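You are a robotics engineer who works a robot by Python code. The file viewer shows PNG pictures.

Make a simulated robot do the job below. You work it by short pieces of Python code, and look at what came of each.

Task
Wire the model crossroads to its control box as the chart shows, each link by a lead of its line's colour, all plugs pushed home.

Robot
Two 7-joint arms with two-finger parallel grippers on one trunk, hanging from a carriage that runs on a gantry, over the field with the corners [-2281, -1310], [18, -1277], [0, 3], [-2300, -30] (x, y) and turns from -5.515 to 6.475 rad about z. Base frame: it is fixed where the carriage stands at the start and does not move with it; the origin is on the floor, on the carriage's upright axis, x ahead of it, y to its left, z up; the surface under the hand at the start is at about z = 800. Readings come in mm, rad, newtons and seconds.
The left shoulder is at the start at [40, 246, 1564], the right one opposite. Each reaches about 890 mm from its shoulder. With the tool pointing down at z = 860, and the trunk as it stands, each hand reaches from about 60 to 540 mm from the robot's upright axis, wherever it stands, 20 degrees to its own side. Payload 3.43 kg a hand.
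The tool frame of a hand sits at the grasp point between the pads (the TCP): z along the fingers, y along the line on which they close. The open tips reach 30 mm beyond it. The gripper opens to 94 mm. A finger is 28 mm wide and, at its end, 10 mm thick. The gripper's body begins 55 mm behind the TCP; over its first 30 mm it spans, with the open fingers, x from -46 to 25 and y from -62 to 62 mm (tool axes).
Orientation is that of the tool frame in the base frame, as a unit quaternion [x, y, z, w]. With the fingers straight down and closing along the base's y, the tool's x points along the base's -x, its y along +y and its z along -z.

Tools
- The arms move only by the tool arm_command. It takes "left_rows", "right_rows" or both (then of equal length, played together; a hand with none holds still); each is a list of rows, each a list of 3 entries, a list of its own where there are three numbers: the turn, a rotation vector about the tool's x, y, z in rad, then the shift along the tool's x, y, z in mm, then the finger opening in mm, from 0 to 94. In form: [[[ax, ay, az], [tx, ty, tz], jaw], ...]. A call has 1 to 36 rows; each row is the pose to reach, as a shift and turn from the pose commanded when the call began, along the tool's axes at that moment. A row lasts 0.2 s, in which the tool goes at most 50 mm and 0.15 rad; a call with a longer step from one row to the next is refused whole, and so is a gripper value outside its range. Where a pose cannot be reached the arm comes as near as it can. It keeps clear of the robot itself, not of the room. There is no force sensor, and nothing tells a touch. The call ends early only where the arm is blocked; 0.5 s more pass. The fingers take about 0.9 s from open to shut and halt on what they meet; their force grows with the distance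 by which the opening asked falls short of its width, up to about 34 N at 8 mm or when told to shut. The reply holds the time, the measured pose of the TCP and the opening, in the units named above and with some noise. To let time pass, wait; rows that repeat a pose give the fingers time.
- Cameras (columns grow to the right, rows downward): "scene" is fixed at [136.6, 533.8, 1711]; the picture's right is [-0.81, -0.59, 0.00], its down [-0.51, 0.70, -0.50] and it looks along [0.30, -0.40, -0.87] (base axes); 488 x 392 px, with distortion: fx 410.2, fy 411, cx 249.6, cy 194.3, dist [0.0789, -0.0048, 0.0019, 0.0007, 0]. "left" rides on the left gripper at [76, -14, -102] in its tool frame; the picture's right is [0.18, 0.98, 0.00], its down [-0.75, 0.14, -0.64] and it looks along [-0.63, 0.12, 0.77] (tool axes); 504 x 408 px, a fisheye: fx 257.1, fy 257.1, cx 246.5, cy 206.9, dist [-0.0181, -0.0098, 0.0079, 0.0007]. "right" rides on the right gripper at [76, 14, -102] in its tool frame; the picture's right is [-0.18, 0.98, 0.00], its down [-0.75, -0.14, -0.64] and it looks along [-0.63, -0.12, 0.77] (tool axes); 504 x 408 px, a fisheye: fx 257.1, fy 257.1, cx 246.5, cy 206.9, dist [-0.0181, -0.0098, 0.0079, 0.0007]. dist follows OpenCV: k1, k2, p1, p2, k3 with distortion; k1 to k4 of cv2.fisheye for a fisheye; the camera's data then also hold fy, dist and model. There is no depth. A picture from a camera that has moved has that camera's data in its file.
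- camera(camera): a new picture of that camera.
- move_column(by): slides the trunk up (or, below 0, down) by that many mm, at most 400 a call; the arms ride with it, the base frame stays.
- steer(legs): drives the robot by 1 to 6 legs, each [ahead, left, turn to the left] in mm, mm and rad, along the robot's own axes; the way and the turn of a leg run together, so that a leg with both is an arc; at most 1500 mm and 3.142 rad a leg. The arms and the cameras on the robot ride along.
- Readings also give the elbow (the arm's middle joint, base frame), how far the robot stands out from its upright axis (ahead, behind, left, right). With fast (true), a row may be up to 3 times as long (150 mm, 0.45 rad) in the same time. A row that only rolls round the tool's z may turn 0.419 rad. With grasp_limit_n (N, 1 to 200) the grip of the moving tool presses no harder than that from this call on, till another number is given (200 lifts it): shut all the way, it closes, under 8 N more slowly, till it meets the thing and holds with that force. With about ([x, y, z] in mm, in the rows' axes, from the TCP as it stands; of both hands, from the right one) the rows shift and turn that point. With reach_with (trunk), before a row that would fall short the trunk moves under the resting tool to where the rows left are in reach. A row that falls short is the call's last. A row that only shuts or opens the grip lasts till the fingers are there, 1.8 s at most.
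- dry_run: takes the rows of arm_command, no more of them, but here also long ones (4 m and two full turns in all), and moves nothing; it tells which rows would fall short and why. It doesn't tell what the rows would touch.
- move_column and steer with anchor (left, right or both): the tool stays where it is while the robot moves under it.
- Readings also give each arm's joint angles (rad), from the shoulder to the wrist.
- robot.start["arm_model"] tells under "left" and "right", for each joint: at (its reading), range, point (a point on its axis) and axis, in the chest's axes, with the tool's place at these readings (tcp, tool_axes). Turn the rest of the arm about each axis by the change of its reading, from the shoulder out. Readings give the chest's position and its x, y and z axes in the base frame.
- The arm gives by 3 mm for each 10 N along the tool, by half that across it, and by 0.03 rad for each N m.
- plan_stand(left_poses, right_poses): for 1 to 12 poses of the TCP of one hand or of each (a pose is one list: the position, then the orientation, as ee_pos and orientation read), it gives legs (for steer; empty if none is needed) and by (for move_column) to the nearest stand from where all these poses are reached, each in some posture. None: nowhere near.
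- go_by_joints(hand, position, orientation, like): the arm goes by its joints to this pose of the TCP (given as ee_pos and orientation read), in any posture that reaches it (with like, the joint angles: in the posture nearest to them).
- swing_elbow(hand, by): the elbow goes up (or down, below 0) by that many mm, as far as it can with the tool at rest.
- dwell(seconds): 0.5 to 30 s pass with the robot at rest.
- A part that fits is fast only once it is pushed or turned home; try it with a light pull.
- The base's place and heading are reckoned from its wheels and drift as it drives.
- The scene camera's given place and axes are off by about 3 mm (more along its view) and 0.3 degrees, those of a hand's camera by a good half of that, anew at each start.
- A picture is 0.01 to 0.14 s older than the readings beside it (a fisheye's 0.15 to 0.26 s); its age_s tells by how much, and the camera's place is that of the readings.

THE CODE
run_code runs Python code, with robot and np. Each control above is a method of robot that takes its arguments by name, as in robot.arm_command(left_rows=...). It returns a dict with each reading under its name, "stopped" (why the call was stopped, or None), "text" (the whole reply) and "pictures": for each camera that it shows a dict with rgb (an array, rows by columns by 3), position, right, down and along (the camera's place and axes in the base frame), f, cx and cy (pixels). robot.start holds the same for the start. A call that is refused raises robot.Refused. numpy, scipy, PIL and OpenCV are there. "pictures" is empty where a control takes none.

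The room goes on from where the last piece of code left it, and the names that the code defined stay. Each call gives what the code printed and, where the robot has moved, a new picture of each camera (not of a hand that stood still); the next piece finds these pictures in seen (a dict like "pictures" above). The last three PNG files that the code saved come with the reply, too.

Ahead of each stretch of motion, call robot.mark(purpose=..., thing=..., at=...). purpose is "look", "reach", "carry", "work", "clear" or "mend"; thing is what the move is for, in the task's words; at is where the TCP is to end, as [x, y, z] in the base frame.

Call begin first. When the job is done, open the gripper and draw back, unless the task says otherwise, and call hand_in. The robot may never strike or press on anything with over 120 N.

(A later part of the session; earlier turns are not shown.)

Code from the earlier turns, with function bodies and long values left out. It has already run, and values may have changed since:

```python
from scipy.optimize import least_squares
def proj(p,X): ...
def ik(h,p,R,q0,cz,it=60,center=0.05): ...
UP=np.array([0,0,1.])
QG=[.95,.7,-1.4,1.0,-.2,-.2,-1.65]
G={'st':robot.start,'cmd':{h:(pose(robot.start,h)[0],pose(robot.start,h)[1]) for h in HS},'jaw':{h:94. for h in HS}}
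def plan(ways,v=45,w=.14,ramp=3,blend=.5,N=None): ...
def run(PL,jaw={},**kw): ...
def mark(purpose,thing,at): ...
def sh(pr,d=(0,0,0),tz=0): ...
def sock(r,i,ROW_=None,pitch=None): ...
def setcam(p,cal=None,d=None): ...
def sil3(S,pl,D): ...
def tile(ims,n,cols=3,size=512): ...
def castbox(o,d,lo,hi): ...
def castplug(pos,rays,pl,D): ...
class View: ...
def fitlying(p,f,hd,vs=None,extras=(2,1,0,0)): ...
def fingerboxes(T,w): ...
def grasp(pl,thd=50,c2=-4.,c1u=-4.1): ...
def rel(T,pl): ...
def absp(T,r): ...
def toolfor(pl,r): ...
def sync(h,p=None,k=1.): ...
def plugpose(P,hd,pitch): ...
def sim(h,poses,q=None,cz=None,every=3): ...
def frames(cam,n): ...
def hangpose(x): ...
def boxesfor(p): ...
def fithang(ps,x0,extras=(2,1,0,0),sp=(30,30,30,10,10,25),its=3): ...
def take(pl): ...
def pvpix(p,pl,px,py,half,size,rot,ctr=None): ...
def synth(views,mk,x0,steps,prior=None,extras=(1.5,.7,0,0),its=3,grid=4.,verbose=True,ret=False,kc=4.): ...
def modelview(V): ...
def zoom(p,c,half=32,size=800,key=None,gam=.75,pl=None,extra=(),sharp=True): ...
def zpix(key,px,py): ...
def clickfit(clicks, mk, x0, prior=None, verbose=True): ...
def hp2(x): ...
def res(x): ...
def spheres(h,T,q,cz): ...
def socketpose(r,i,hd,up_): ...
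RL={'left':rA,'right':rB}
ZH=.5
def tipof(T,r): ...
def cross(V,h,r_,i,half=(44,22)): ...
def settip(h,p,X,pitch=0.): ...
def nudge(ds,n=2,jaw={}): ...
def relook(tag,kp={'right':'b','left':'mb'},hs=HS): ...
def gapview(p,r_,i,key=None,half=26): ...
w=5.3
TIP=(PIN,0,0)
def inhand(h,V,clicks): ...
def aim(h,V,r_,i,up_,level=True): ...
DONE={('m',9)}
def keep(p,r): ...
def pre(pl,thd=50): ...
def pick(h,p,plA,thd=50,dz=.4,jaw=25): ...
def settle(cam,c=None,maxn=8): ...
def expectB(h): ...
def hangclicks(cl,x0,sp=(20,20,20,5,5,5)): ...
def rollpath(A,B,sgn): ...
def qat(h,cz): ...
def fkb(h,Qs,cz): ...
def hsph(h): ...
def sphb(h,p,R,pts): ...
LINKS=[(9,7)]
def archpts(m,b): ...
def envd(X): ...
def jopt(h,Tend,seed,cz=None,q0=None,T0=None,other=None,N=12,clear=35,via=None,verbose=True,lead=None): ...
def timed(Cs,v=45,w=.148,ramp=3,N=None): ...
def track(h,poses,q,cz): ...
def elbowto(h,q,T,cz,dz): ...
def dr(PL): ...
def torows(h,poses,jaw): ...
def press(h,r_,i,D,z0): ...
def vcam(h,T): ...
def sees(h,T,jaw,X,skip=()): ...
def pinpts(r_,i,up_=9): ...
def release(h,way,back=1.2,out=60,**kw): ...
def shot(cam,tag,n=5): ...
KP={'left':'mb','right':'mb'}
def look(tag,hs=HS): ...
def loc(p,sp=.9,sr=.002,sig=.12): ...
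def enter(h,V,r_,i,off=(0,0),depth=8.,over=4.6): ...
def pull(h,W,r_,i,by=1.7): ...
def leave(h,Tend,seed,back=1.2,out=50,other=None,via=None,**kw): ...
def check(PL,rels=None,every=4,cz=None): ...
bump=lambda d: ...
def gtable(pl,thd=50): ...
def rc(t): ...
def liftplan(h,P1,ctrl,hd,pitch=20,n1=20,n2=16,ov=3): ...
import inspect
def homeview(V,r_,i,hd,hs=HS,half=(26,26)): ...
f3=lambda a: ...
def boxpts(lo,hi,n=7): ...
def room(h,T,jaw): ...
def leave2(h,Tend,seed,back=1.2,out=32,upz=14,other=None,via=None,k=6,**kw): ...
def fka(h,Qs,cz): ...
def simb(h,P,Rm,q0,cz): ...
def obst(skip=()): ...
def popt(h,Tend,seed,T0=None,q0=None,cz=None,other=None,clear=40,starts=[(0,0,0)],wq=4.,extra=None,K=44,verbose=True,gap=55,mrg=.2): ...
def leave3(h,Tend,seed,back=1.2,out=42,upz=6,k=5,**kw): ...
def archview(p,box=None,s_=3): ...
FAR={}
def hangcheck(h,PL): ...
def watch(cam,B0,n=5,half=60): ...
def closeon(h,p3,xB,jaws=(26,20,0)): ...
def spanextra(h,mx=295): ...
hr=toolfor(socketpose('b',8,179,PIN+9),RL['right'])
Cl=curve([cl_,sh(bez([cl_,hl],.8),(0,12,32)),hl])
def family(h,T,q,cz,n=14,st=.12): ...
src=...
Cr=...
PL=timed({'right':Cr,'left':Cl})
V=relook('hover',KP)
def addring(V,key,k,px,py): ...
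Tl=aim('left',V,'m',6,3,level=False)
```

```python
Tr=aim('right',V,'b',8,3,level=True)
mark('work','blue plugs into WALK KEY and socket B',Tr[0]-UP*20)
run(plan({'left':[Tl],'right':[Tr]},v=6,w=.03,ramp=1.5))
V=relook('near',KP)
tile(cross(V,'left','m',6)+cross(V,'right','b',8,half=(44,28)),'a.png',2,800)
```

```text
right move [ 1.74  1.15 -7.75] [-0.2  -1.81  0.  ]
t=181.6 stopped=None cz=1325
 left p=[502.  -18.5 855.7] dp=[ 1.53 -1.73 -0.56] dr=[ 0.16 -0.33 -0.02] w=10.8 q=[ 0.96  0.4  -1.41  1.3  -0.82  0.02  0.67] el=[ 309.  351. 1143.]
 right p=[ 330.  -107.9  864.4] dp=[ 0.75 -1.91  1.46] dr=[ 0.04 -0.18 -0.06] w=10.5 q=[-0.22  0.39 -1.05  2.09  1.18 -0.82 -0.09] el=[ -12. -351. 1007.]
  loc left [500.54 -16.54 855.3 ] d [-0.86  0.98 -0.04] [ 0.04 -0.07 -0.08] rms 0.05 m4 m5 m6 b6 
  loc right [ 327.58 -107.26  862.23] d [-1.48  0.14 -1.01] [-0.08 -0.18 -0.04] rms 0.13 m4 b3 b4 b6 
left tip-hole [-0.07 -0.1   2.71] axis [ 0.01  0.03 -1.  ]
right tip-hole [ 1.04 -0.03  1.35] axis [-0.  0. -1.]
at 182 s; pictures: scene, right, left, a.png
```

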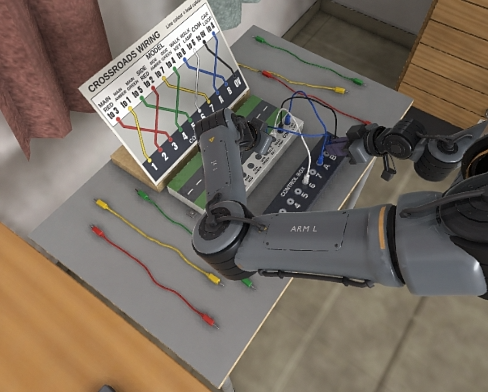

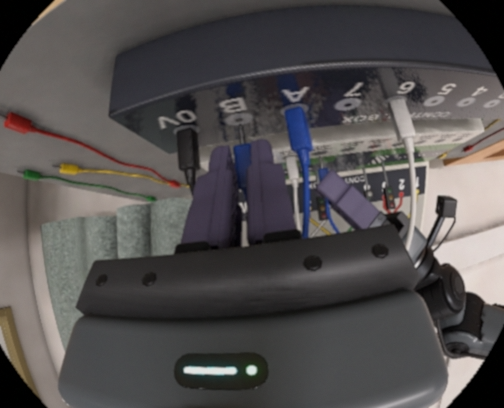

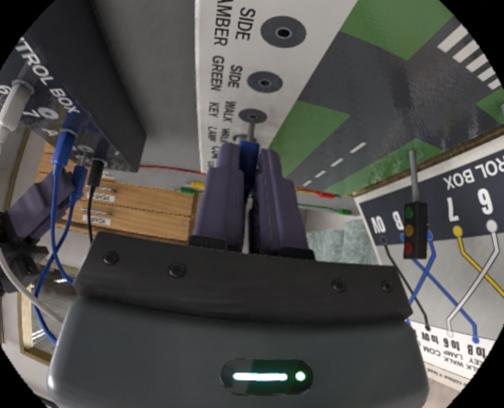

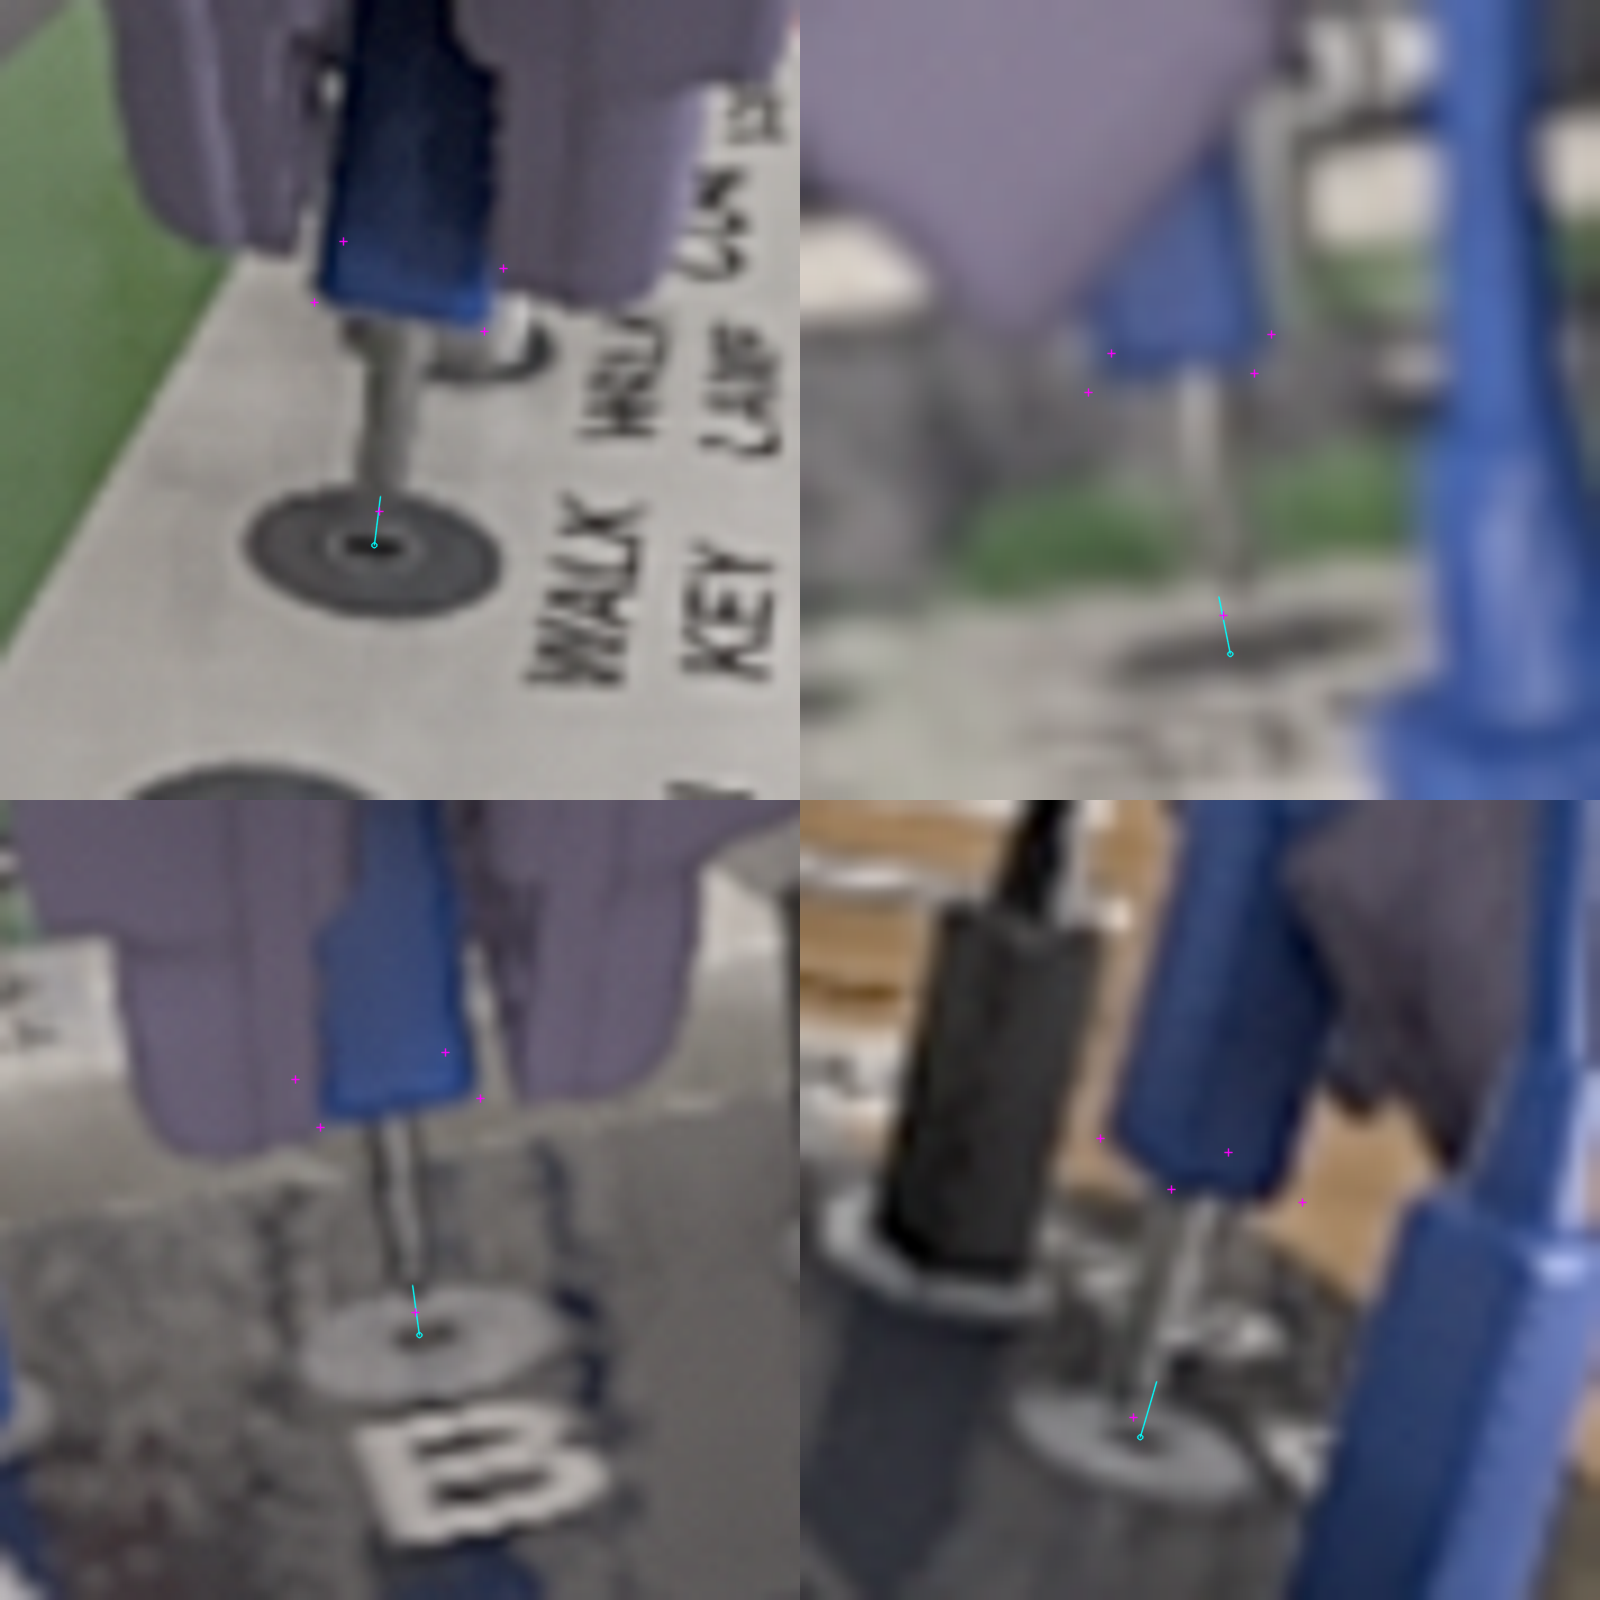

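```python
Wr=enter('right',V,'b',8,off=(.1,.65))
if Wr: tile(homeview(Wr,'b',8,179,half=(28,34)),'a.png',2,700)
```

```text
t=182.7 stopped=None cz=1325
 left p=[499.5 -16.1 856.3] dp=[-0.97  0.67  0.04] dr=[ 0.16 -0.33 -0.02] w=10.8 q=[ 0.96  0.41 -1.41  1.3  -0.82  0.02  0.67] el=[ 303.  355. 1144.]
 right p=[ 327.  -105.8  854.1] dp=[-1.11  0.81  0.51] dr=[ 0.1  -0.18  0.09] w=10.5 q=[-0.22  0.4  -1.05  2.06  1.14 -0.81 -0.05] el=[ -17. -353. 1007.]
lag after entering 0.7
t=183.9 stopped=None cz=1325
 left p=[499.3 -18.2 855.3] dp=[-1.17 -1.43 -0.96] dr=[ 0.16 -0.33 -0.02] w=10.8 q=[ 0.96  0.41 -1.41  1.3  -0.82  0.02  0.67] el=[ 309.  352. 1144.]
 right p=[ 327.6 -108.5  843.4] dp=[-0.51 -1.89  3.61] dr=[ 0.08 -0.69 -0.17] w=10.5 q=[-0.21  0.41 -1.06  2.03  1.12 -0.79  0.  ] el=[ -11. -358. 1008.]
  loc left [499.34 -16.92 855.  ] d [0.08 0.2  0.31] [ 0.03 -0.01  0.05] rms 0.06 m4 m5 m6 b6 
  loc right no rings
pressed: tip [  1.11  -0.45 -16.9 ] give 4.0
at 184 s; pictures: scene, right, a.png
```

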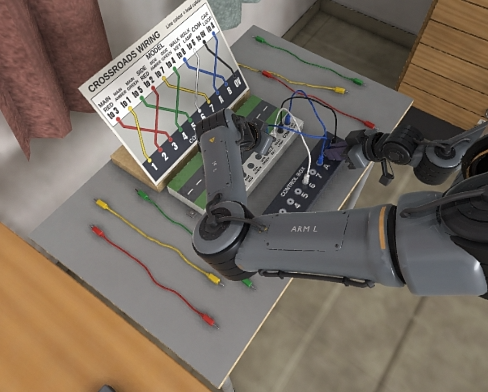

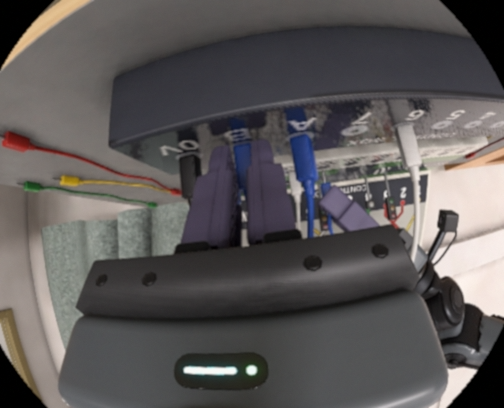

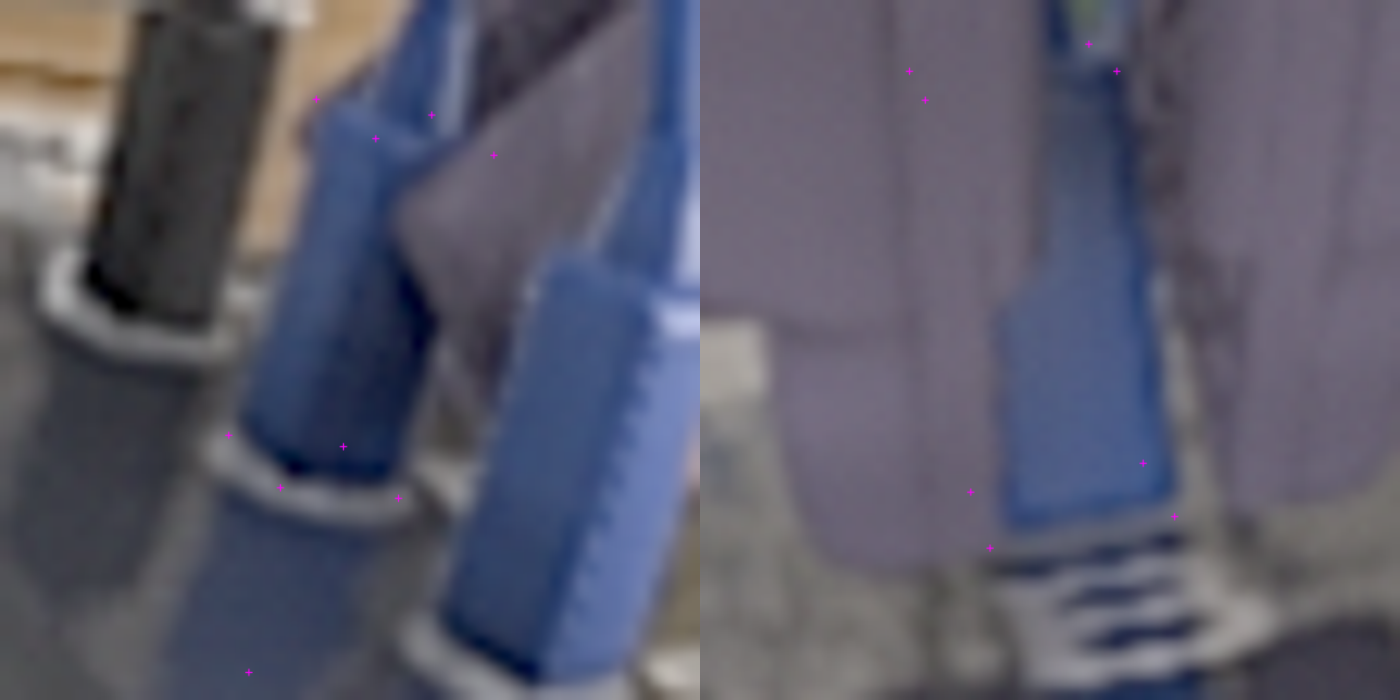

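```python
W2=press('right','b',8,1.5,G['z0'])
U=pull('right',W2,'b',8,by=2.2)
c=proj(U['left'],sock('b',8)+UP*10)[0]
tile([zoom(X_['left'],c,28,530,gam=.6) for X_ in (Wr,W2,U)],'b.png',3,530)
```

```text
t=185.1 stopped=None cz=1325
 left p=[499.4 -18.  855.3] dp=[-1.07 -1.23 -0.96] dr=[ 0.16 -0.33 -0.02] w=10.8 q=[ 0.96  0.41 -1.41  1.3  -0.82  0.02  0.67] el=[ 309.  352. 1144.]
 right p=[ 327.7 -108.6  843.2] dp=[-0.41 -1.99  4.91] dr=[ 0.23 -1.16 -0.23] w=10.5 q=[-0.21  0.41 -1.06  2.03  1.12 -0.78  0.01] el=[ -15. -356. 1008.]
  loc left [499.69 -16.78 855.05] d [0.33 0.15 0.35] [ 0.02 -0.02  0.03] rms 0.04 m4 m5 m6 b6 
  loc right no rings
pressed: tip [  0.84  -0.31 -17.57] give 5.0
t=186.1 stopped=None cz=1325
 left p=[500.6 -17.4 856.9] dp=[ 0.13 -0.63  0.64] dr=[ 0.31 -0.33 -0.02] w=10.8 q=[ 0.96  0.41 -1.41  1.3  -0.83  0.02  0.67] el=[ 310.  350. 1141.]
 right p=[ 328.4 -107.3  845. ] dp=[ 0.29 -0.69 -0.46] dr=[0.06 0.07 0.19] w=10.5 q=[-0.21  0.41 -1.05  2.04  1.12 -0.81 -0.01] el=[ -10. -357. 1009.]
  loc left [499.57 -15.78 855.48] d [-0.83  0.5  -0.73] [ 0.03  0.06 -0.03] rms 0.02 m4 m5 m6 b6 
  loc right no rings
rose by [2.4  0.44 1.06] reading 1.8
at 186 s; pictures: scene, a.png, b.png
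```

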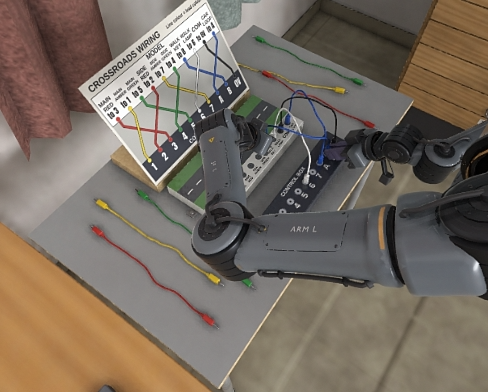

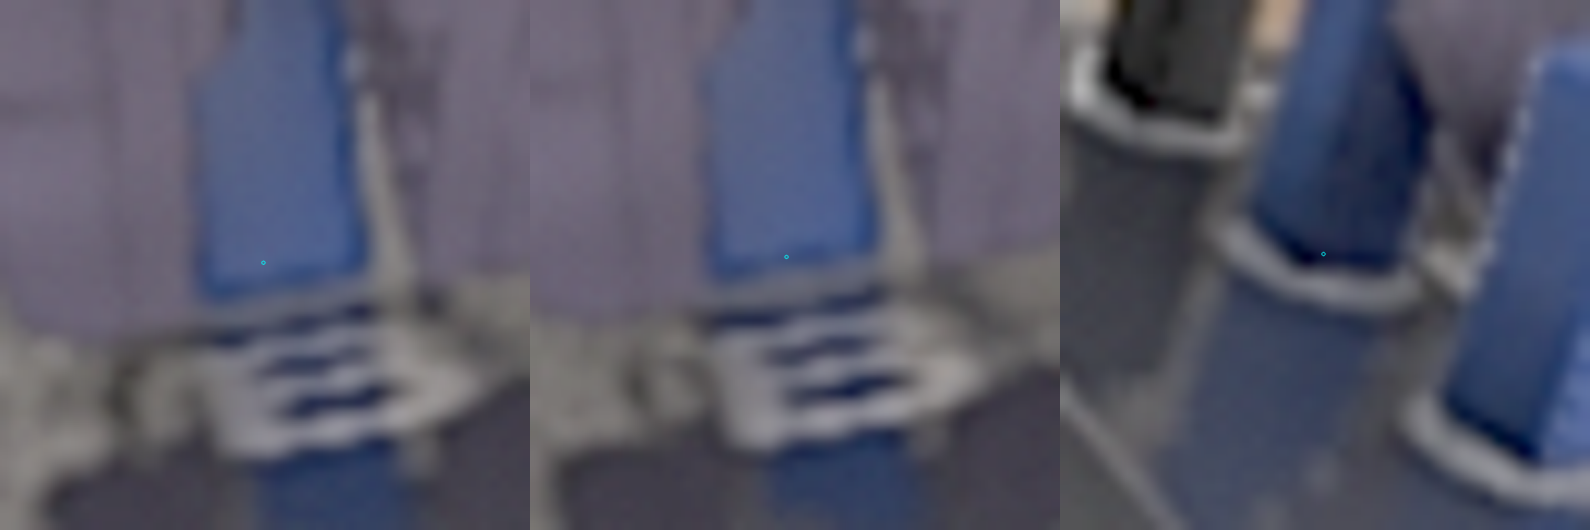

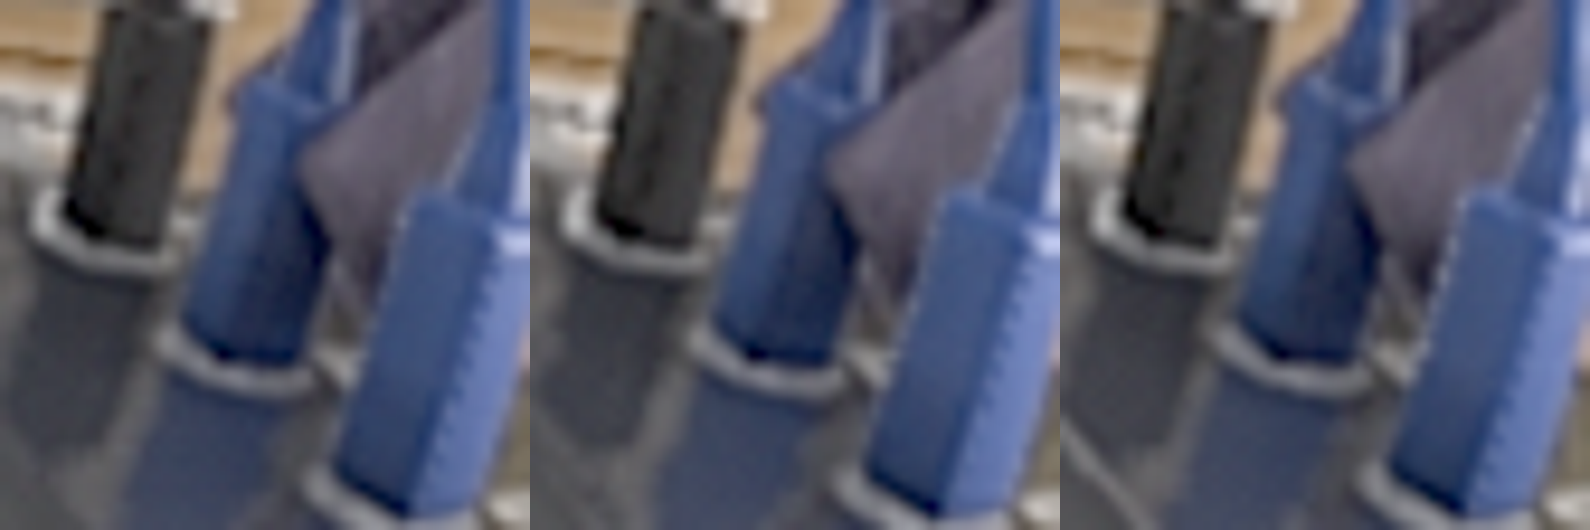

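```python
V=relook('near',KP); print(tipof(V['left']['T'],RL['left'])-sock('m',6)-UP*ZH)
tile(cross(V,'left','m',6),'a.png',2,700)
```

```text
loc left [499.56 -15.75 855.5 ] d [-0.84  0.53 -0.71] [ 0.03  0.05 -0.02] rms 0.03 m4 m5 m6 b6 
  loc right no rings
[-0.97  0.8   2.88]
left tip-hole [-0.97  0.8   2.88] axis [ 0.01  0.03 -1.  ]
at 186 s; pictures: a.png
```

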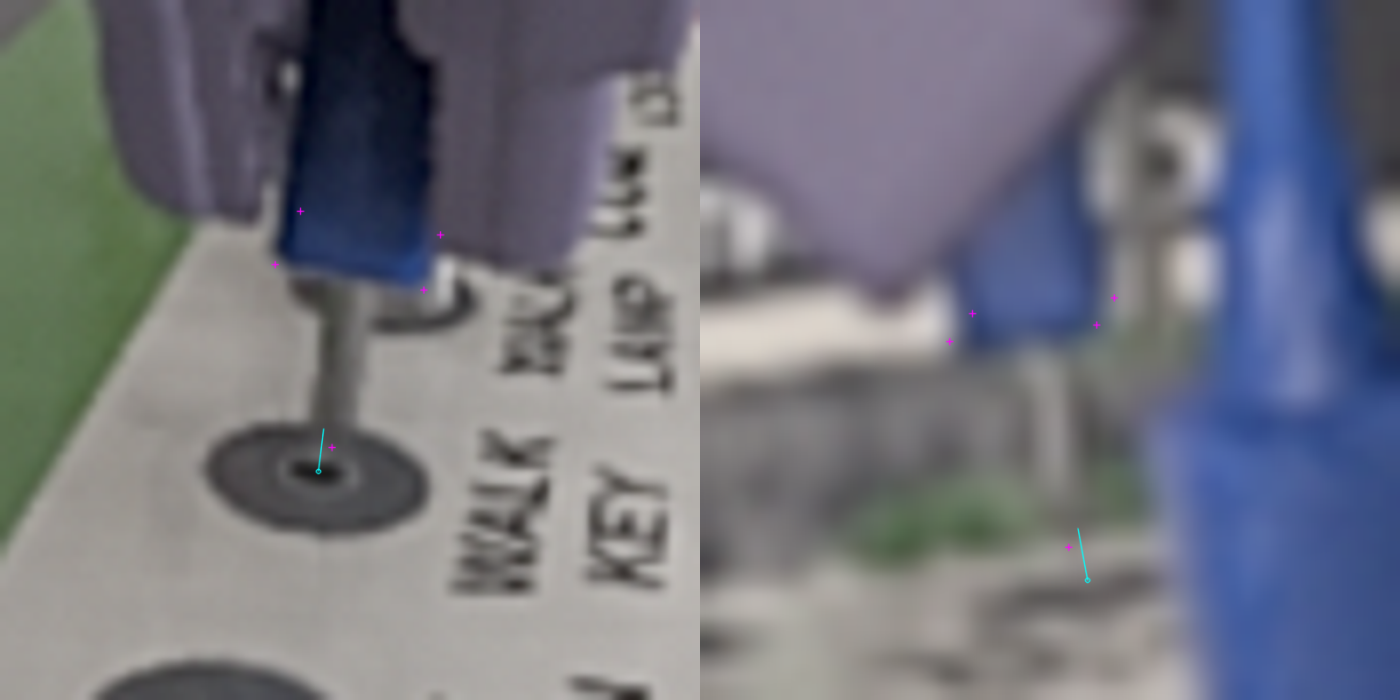

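```python
mark('work','blue plug into WALK KEY',G['cmd']['left'][0]-UP*20)
W=enter('left',V,'m',6,off=(.3,-.1))
if W: tile(homeview(W,'m',6,91,half=(34,22)),'a.png',2,700)
```

```text
t=187.2 stopped=None cz=1326
 left p=[500.6 -16.6 846.7] dp=[-0.53  0.87  1.32] dr=[-0.27 -0.31 -0.2 ] w=10.8 q=[ 0.95  0.4  -1.42  1.27 -0.81  0.04  0.65] el=[ 306.  348. 1138.]
 right p=[ 328.3 -107.4  845. ] dp=[ 0.19 -0.79 -0.46] dr=[ 0.1  -0.08  0.08] w=10.5 q=[-0.21  0.41 -1.05  2.04  1.12 -0.81 -0.01] el=[ -10. -359. 1008.]
lag after entering 1.7
t=188.4 stopped=None cz=1326
 left p=[500.9 -16.1 836. ] dp=[-0.23  1.37  4.42] dr=[-0.28 -0.11 -0.1 ] w=10.8 q=[ 0.94  0.38 -1.42  1.23 -0.8   0.05  0.63] el=[ 305.  343. 1139.]
 right p=[ 328.3 -107.3  845. ] dp=[ 0.19 -0.69 -0.46] dr=[-0.11  0.08 -0.  ] w=10.5 q=[-0.21  0.41 -1.05  2.04  1.12 -0.81 -0.01] el=[ -10. -359. 1008.]
  loc left [500.88 -15.88 835.28] d [ 0.53  0.1  -0.58] [ 0.   -0.01  0.02] rms 0.02 m4 m5 
  loc right no rings
pressed: tip [ -0.04   0.08 -17.15] give 4.8
at 188 s; pictures: scene, left, a.png
```

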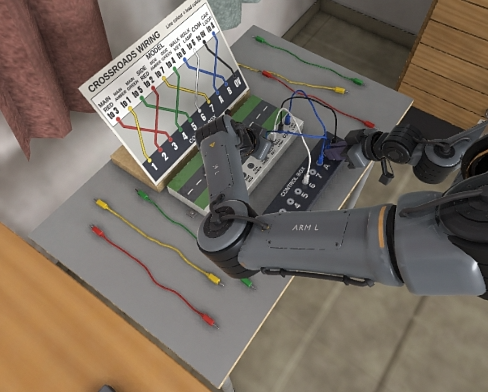

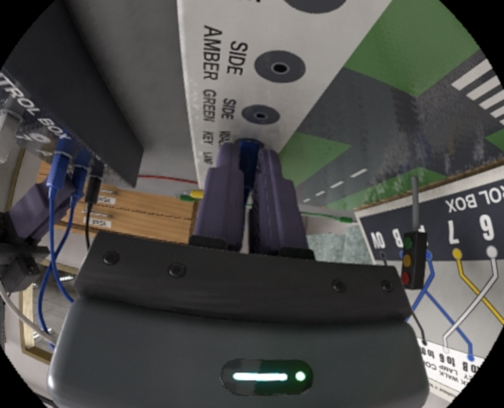

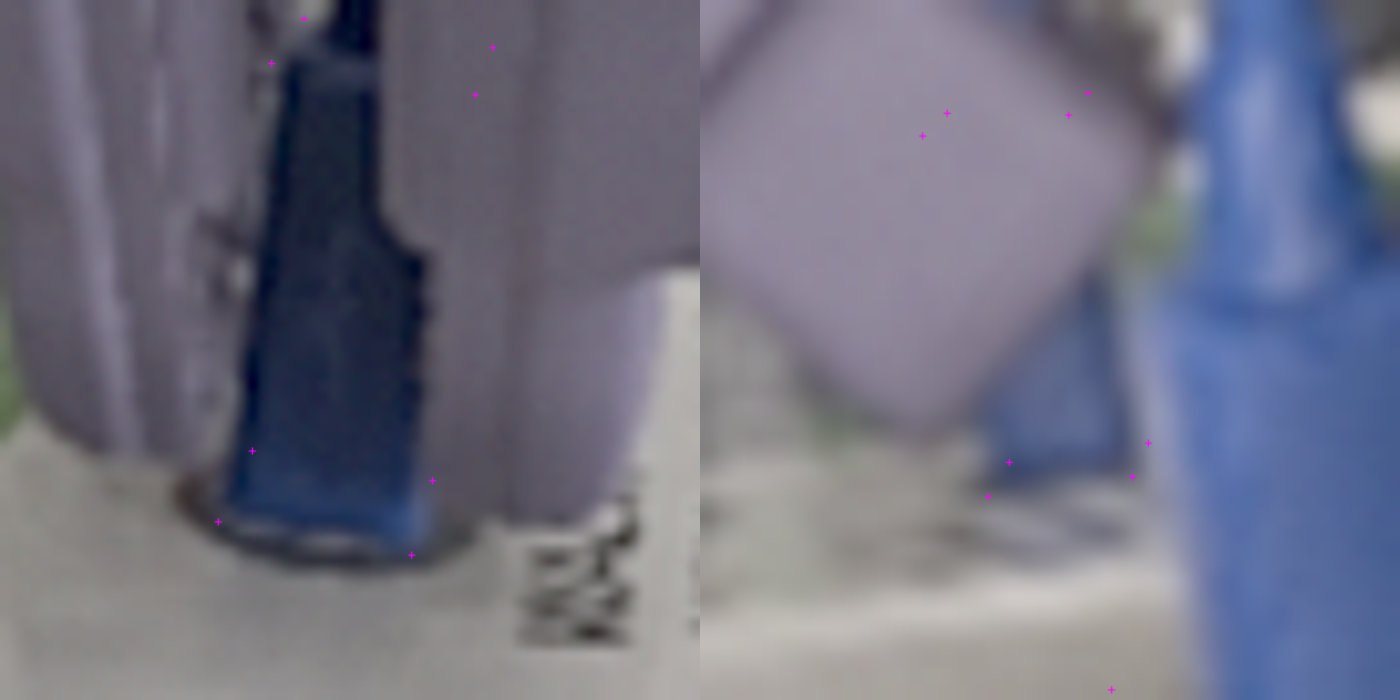

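```python
U=pull('left',W,'m',6,by=2.4)
LINKS.append((6,8))
for nm in ('Rgreen','Ryellow','Rred'):
    g=gtable(FAR[nm],50)
    print(nm,[(z,round(float(x[1]),1),round(float(x[0][3]),2)) for z in (1326,1290,1260,1230,1200) for x in [ik('right',*g,QG,z,center=.02)]])
```

```text
t=189.9 stopped=None cz=1325
 left p=[500.5 -17.4 839.1] dp=[-0.63  0.07  0.36] dr=[ 0.49 -0.2  -0.15] w=10.8 q=[ 0.94  0.38 -1.42  1.24 -0.81  0.03  0.64] el=[ 307.  341. 1137.]
 right p=[ 328.3 -107.3  845. ] dp=[ 0.19 -0.69 -0.46] dr=[0.   0.07 0.04] w=10.5 q=[-0.21  0.41 -1.05  2.04  1.12 -0.81 -0.01] el=[ -10. -356. 1006.]
  loc left [500.52 -16.17 837.38] d [ 0.05  0.41 -1.64] [-0.01 -0.    0.1 ] rms 0.09 m4 m5 
  loc right no rings
rose by [-0.36 -0.29  2.1 ] reading 3.1
Rgreen [(1326, 40.2, 0.4), (1290, 19.2, 0.4), (1260, 0.0, 0.32), (1230, 0.0, 0.59), (1200, 0.0, 0.74)]
Ryellow [(1326, 41.0, 0.4), (1290, 19.2, 0.4), (1260, 0.0, 0.32), (1230, 0.0, 0.59), (1200, 0.0, 0.74)]
Rred [(1326, 0.0, 1.1), (1290, 0.0, 1.24), (1260, 0.0, 1.34), (1230, 0.0, 1.42), (1200, 0.0, 1.49)]
at 190 s; pictures: scene, left, a.png
```

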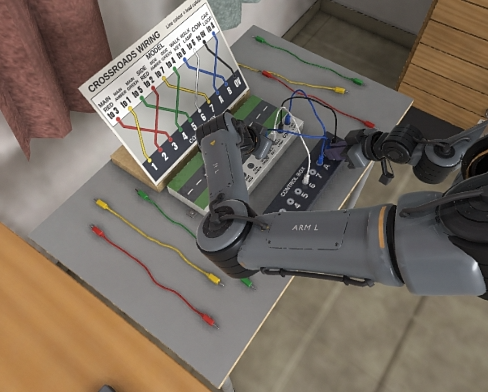

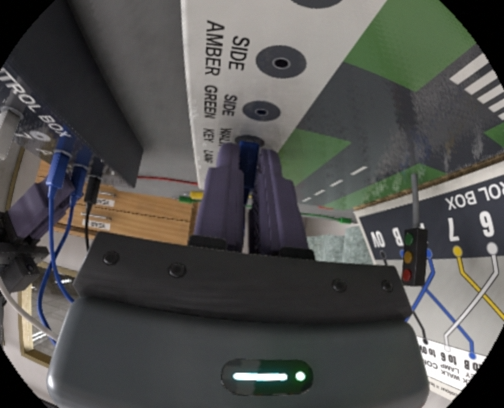

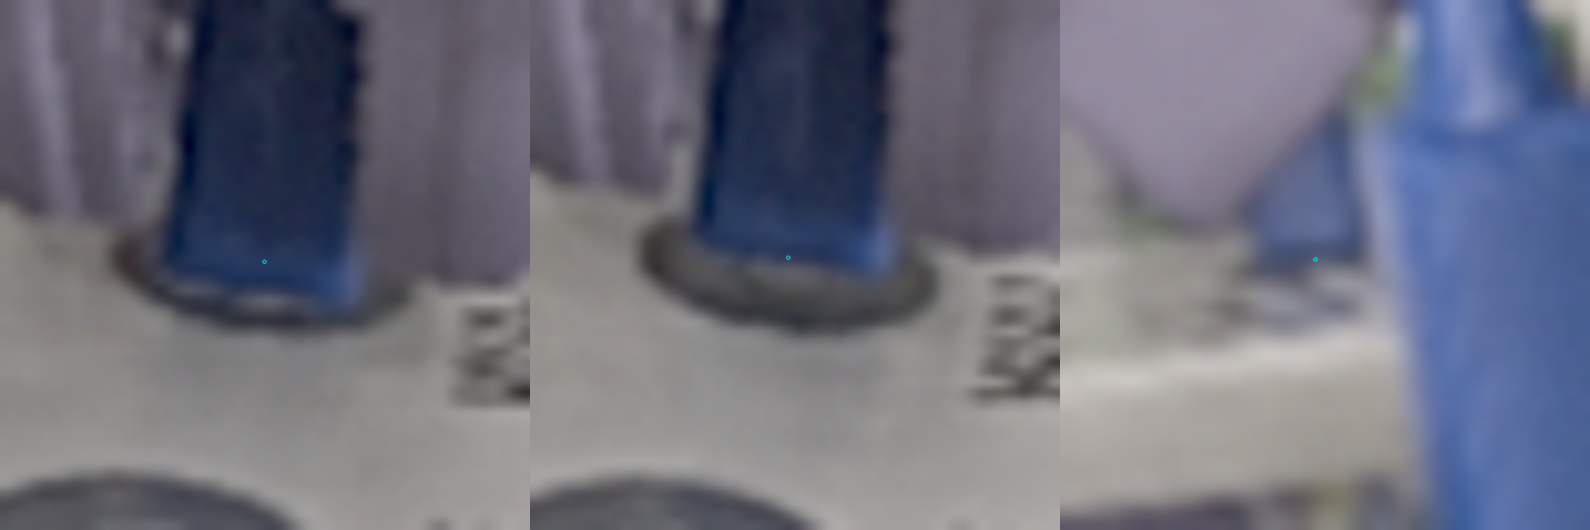

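```python
mark('work','blue plug in WALK KEY: lift clear and press again',G['cmd']['left'][0]+UP*18)
nudge({'left':[0,0,18]},4)
DONE.discard(('m',6))
V=relook('near',KP)
tile(cross(V,'left','m',6),'a.png',2,700)
```

```text
t=191.7 stopped=None cz=1325
 left p=[502.4 -17.1 857.7] dp=[1.27 0.37 0.96] dr=[ 0.08 -0.31 -0.2 ] w=10.8 q=[ 0.96  0.4  -1.4   1.29 -0.83  0.02  0.67] el=[ 310.  351. 1143.]
 right p=[ 328.3 -107.3  845. ] dp=[ 0.19 -0.69 -0.46] dr=[0.   0.07 0.04] w=10.5 q=[-0.21  0.41 -1.05  2.04  1.12 -0.81 -0.01] el=[ -10. -358. 1010.]
  loc left [501.76 -16.94 858.86] d [-0.1  -0.16  1.49] [ 0.01 -0.05  0.02] rms 0.07 m4 m5 m6 b6 
  loc right no rings
left tip-hole [ 1.12 -0.64  6.32] axis [ 0.01  0.02 -1.  ]
at 192 s; pictures: scene, left, a.png
```

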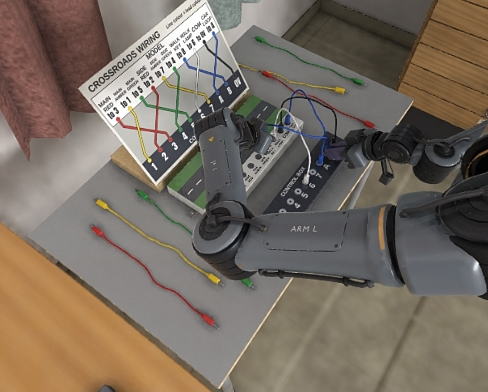

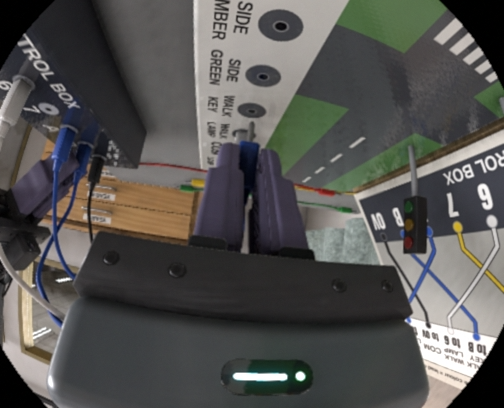

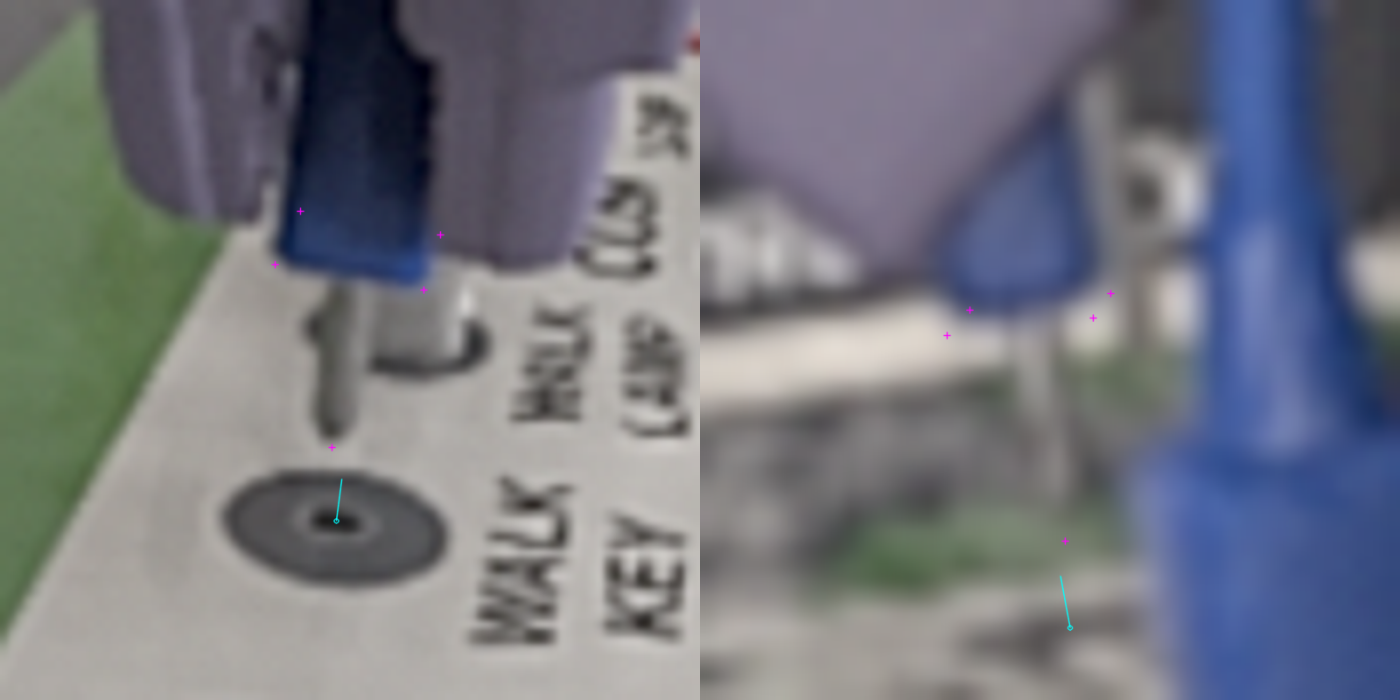

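```python
W=enter('left',V,'m',6,off=(-.2,.2),over=6.2)
if W:
    U=pull('left',W,'m',6,by=2.0)
```

```text
t=192.7 stopped=None cz=1326
 left p=[500.6 -17.4 842.4] dp=[ 0.39 -0.37 -0.02] dr=[ 0.31 -0.33 -0.02] w=10.8 q=[ 0.94  0.39 -1.41  1.26 -0.81  0.02  0.64] el=[ 305.  344. 1138.]
 right p=[ 328.3 -107.3  845.1] dp=[ 0.19 -0.69 -0.36] dr=[-0.11  0.08 -0.  ] w=10.5 q=[-0.21  0.41 -1.05  2.04  1.12 -0.81 -0.01] el=[ -10. -354. 1009.]
lag after entering -1.4
t=193.8 stopped=None cz=1324
 left p=[502.4 -16.9 835.7] dp=[2.19 0.13 8.68] dr=[-0.46 -0.19 -0.33] w=10.8 q=[ 0.93  0.38 -1.41  1.23 -0.8   0.05  0.62] el=[ 306.  343. 1135.]
 right p=[ 328.3 -107.2  845.1] dp=[ 0.19 -0.59 -0.36] dr=[-0.11  0.08 -0.  ] w=10.5 q=[-0.21  0.41 -1.06  2.04  1.12 -0.81 -0.01] el=[ -12. -358. 1007.]
  loc left [500.85 -16.26 835.11] d [-0.29 -0.31 -0.52] [0.   0.   0.05] rms 0.04 m4 m5 
  loc right no rings
pressed: tip [ -0.02  -0.47 -17.26] give 7.3
t=194.6 stopped=None cz=1324
 left p=[502.2 -17.3 835.9] dp=[ 1.99 -0.27 -0.39] dr=[-0.02 -0.21 -0.15] w=10.7 q=[ 0.93  0.38 -1.41  1.24 -0.81  0.03  0.62] el=[ 301.  344. 1135.]
 right p=[ 328.3 -107.3  845.1] dp=[ 0.19 -0.69 -0.36] dr=[0.   0.07 0.04] w=10.5 q=[-0.21  0.41 -1.06  2.04  1.12 -0.81 -0.01] el=[  -9. -355. 1008.]
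  loc left [500.68 -15.79 835.46] d [-0.68  0.74 -0.39] [-0.01  0.01 -0.01] rms 0.02 m4 m5 
  loc right no rings
rose by [-0.18  0.47  0.35] reading 0.2
at 195 s; pictures: scene, left, a.png
```

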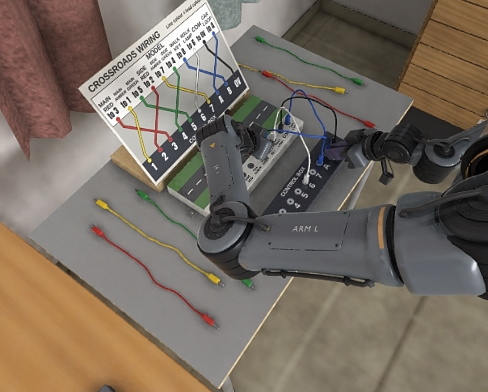

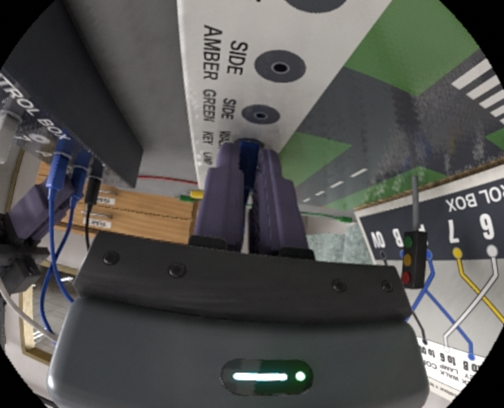

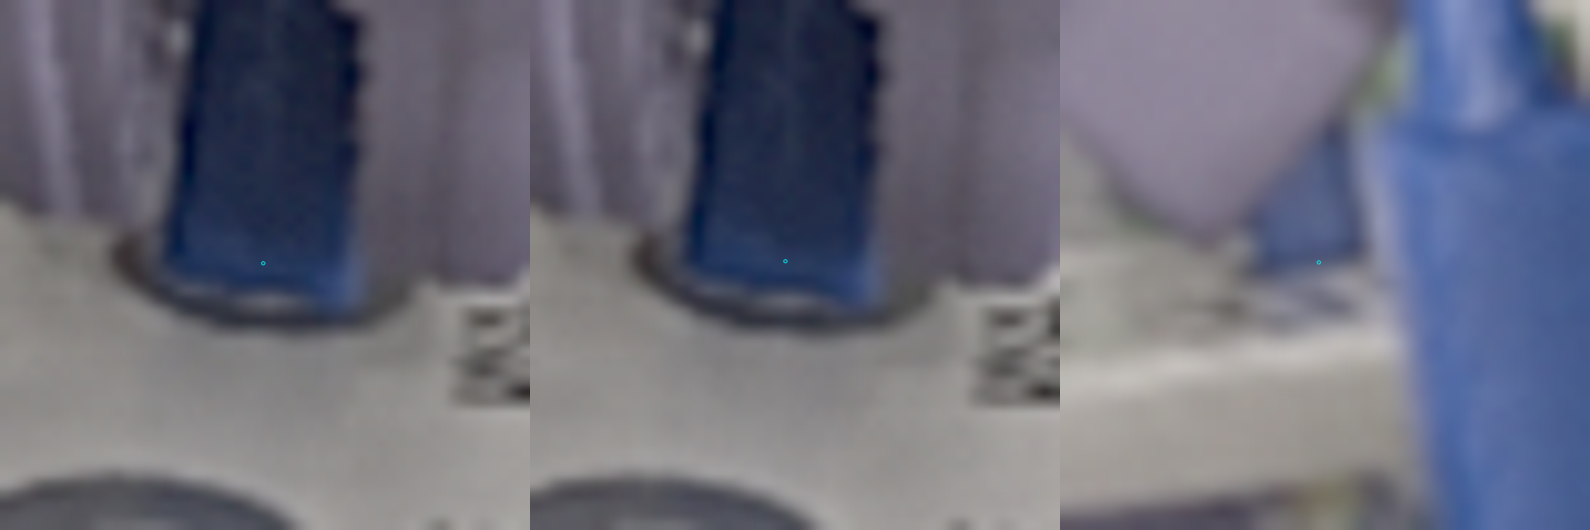

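```python
nudge({'left':[0,0,1.3]},2); U2=relook('pull',KP)
print('rose by',U2['left']['T'][0]-W['left']['T'][0])
tile([gapview(W['left'],'m',6),gapview(U['left'],'m',6),gapview(U2['left'],'m',6)],'a.png',3,530)
```

```text
t=195.1 stopped=None cz=1325
 left p=[502.1 -17.4 835.9] dp=[ 1.89 -0.37 -1.69] dr=[ 0.14 -0.51 -0.04] w=10.7 q=[ 0.93  0.38 -1.41  1.24 -0.8   0.03  0.62] el=[ 301.  344. 1135.]
 right p=[ 328.4 -107.3  845.1] dp=[ 0.29 -0.69 -0.36] dr=[0.   0.07 0.04] w=10.5 q=[-0.21  0.41 -1.05  2.04  1.12 -0.81 -0.01] el=[ -10. -356. 1007.]
  loc left [500.48 -16.03 835.48] d [-0.45  0.85 -0.63] [-0.02  0.    0.05] rms 0.04 m4 m5 
  loc right no rings
rose by [-0.37  0.23  0.37]
at 195 s; pictures: scene, a.png
```

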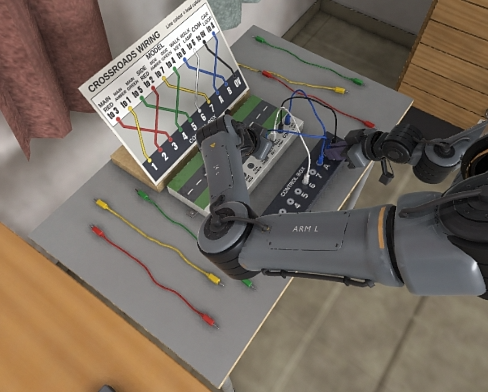

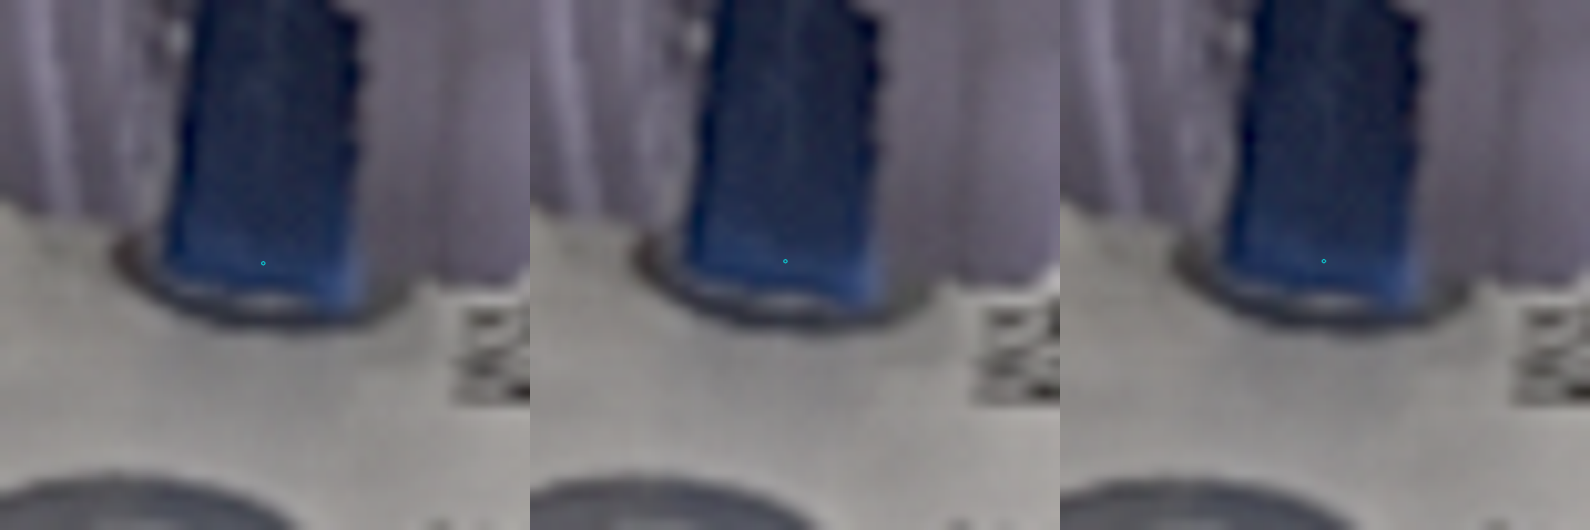

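```python
mark('work','blue plug in socket B: light pull',G['cmd']['right'][0])
run({'right':[sh(G['cmd']['right'],(0,0,.6)),sh(G['cmd']['right'],(0,0,1.2))],'left':[sh(G['cmd']['left'],(0,0,-.7)),sh(G['cmd']['left'],(0,0,-1.4))]})
U3=relook('pull',KP)
tile([gapview(W2['right'],'b',8),gapview(U2['right'],'b',8),gapview(U3['right'],'b',8)]+[zoom(X_['left'],proj(X_['left'],sock('b',8)+UP*10)[0],24,530,gam=.6) for X_ in (W,U2,U3)],'a.png',3,530)
```

```text
t=195.7 stopped=None cz=1325
 left p=[502.  -17.4 835.9] dp=[ 1.79 -0.37 -0.29] dr=[ 0.14 -0.51 -0.04] w=10.7 q=[ 0.93  0.38 -1.41  1.24 -0.8   0.03  0.62] el=[ 304.  346. 1135.]
 right p=[ 328.6 -107.2  845.3] dp=[ 0.49 -0.59 -1.36] dr=[-0.1   0.44 -0.  ] w=10.5 q=[-0.21  0.41 -1.05  2.04  1.13 -0.82 -0.02] el=[  -9. -356. 1006.]
  loc left [500.43 -16.26 835.44] d [-0.45  0.61 -0.7 ] [-0.02  0.    0.08] rms 0.06 m4 m5 
  loc right no rings
at 196 s; pictures: scene, a.png
```

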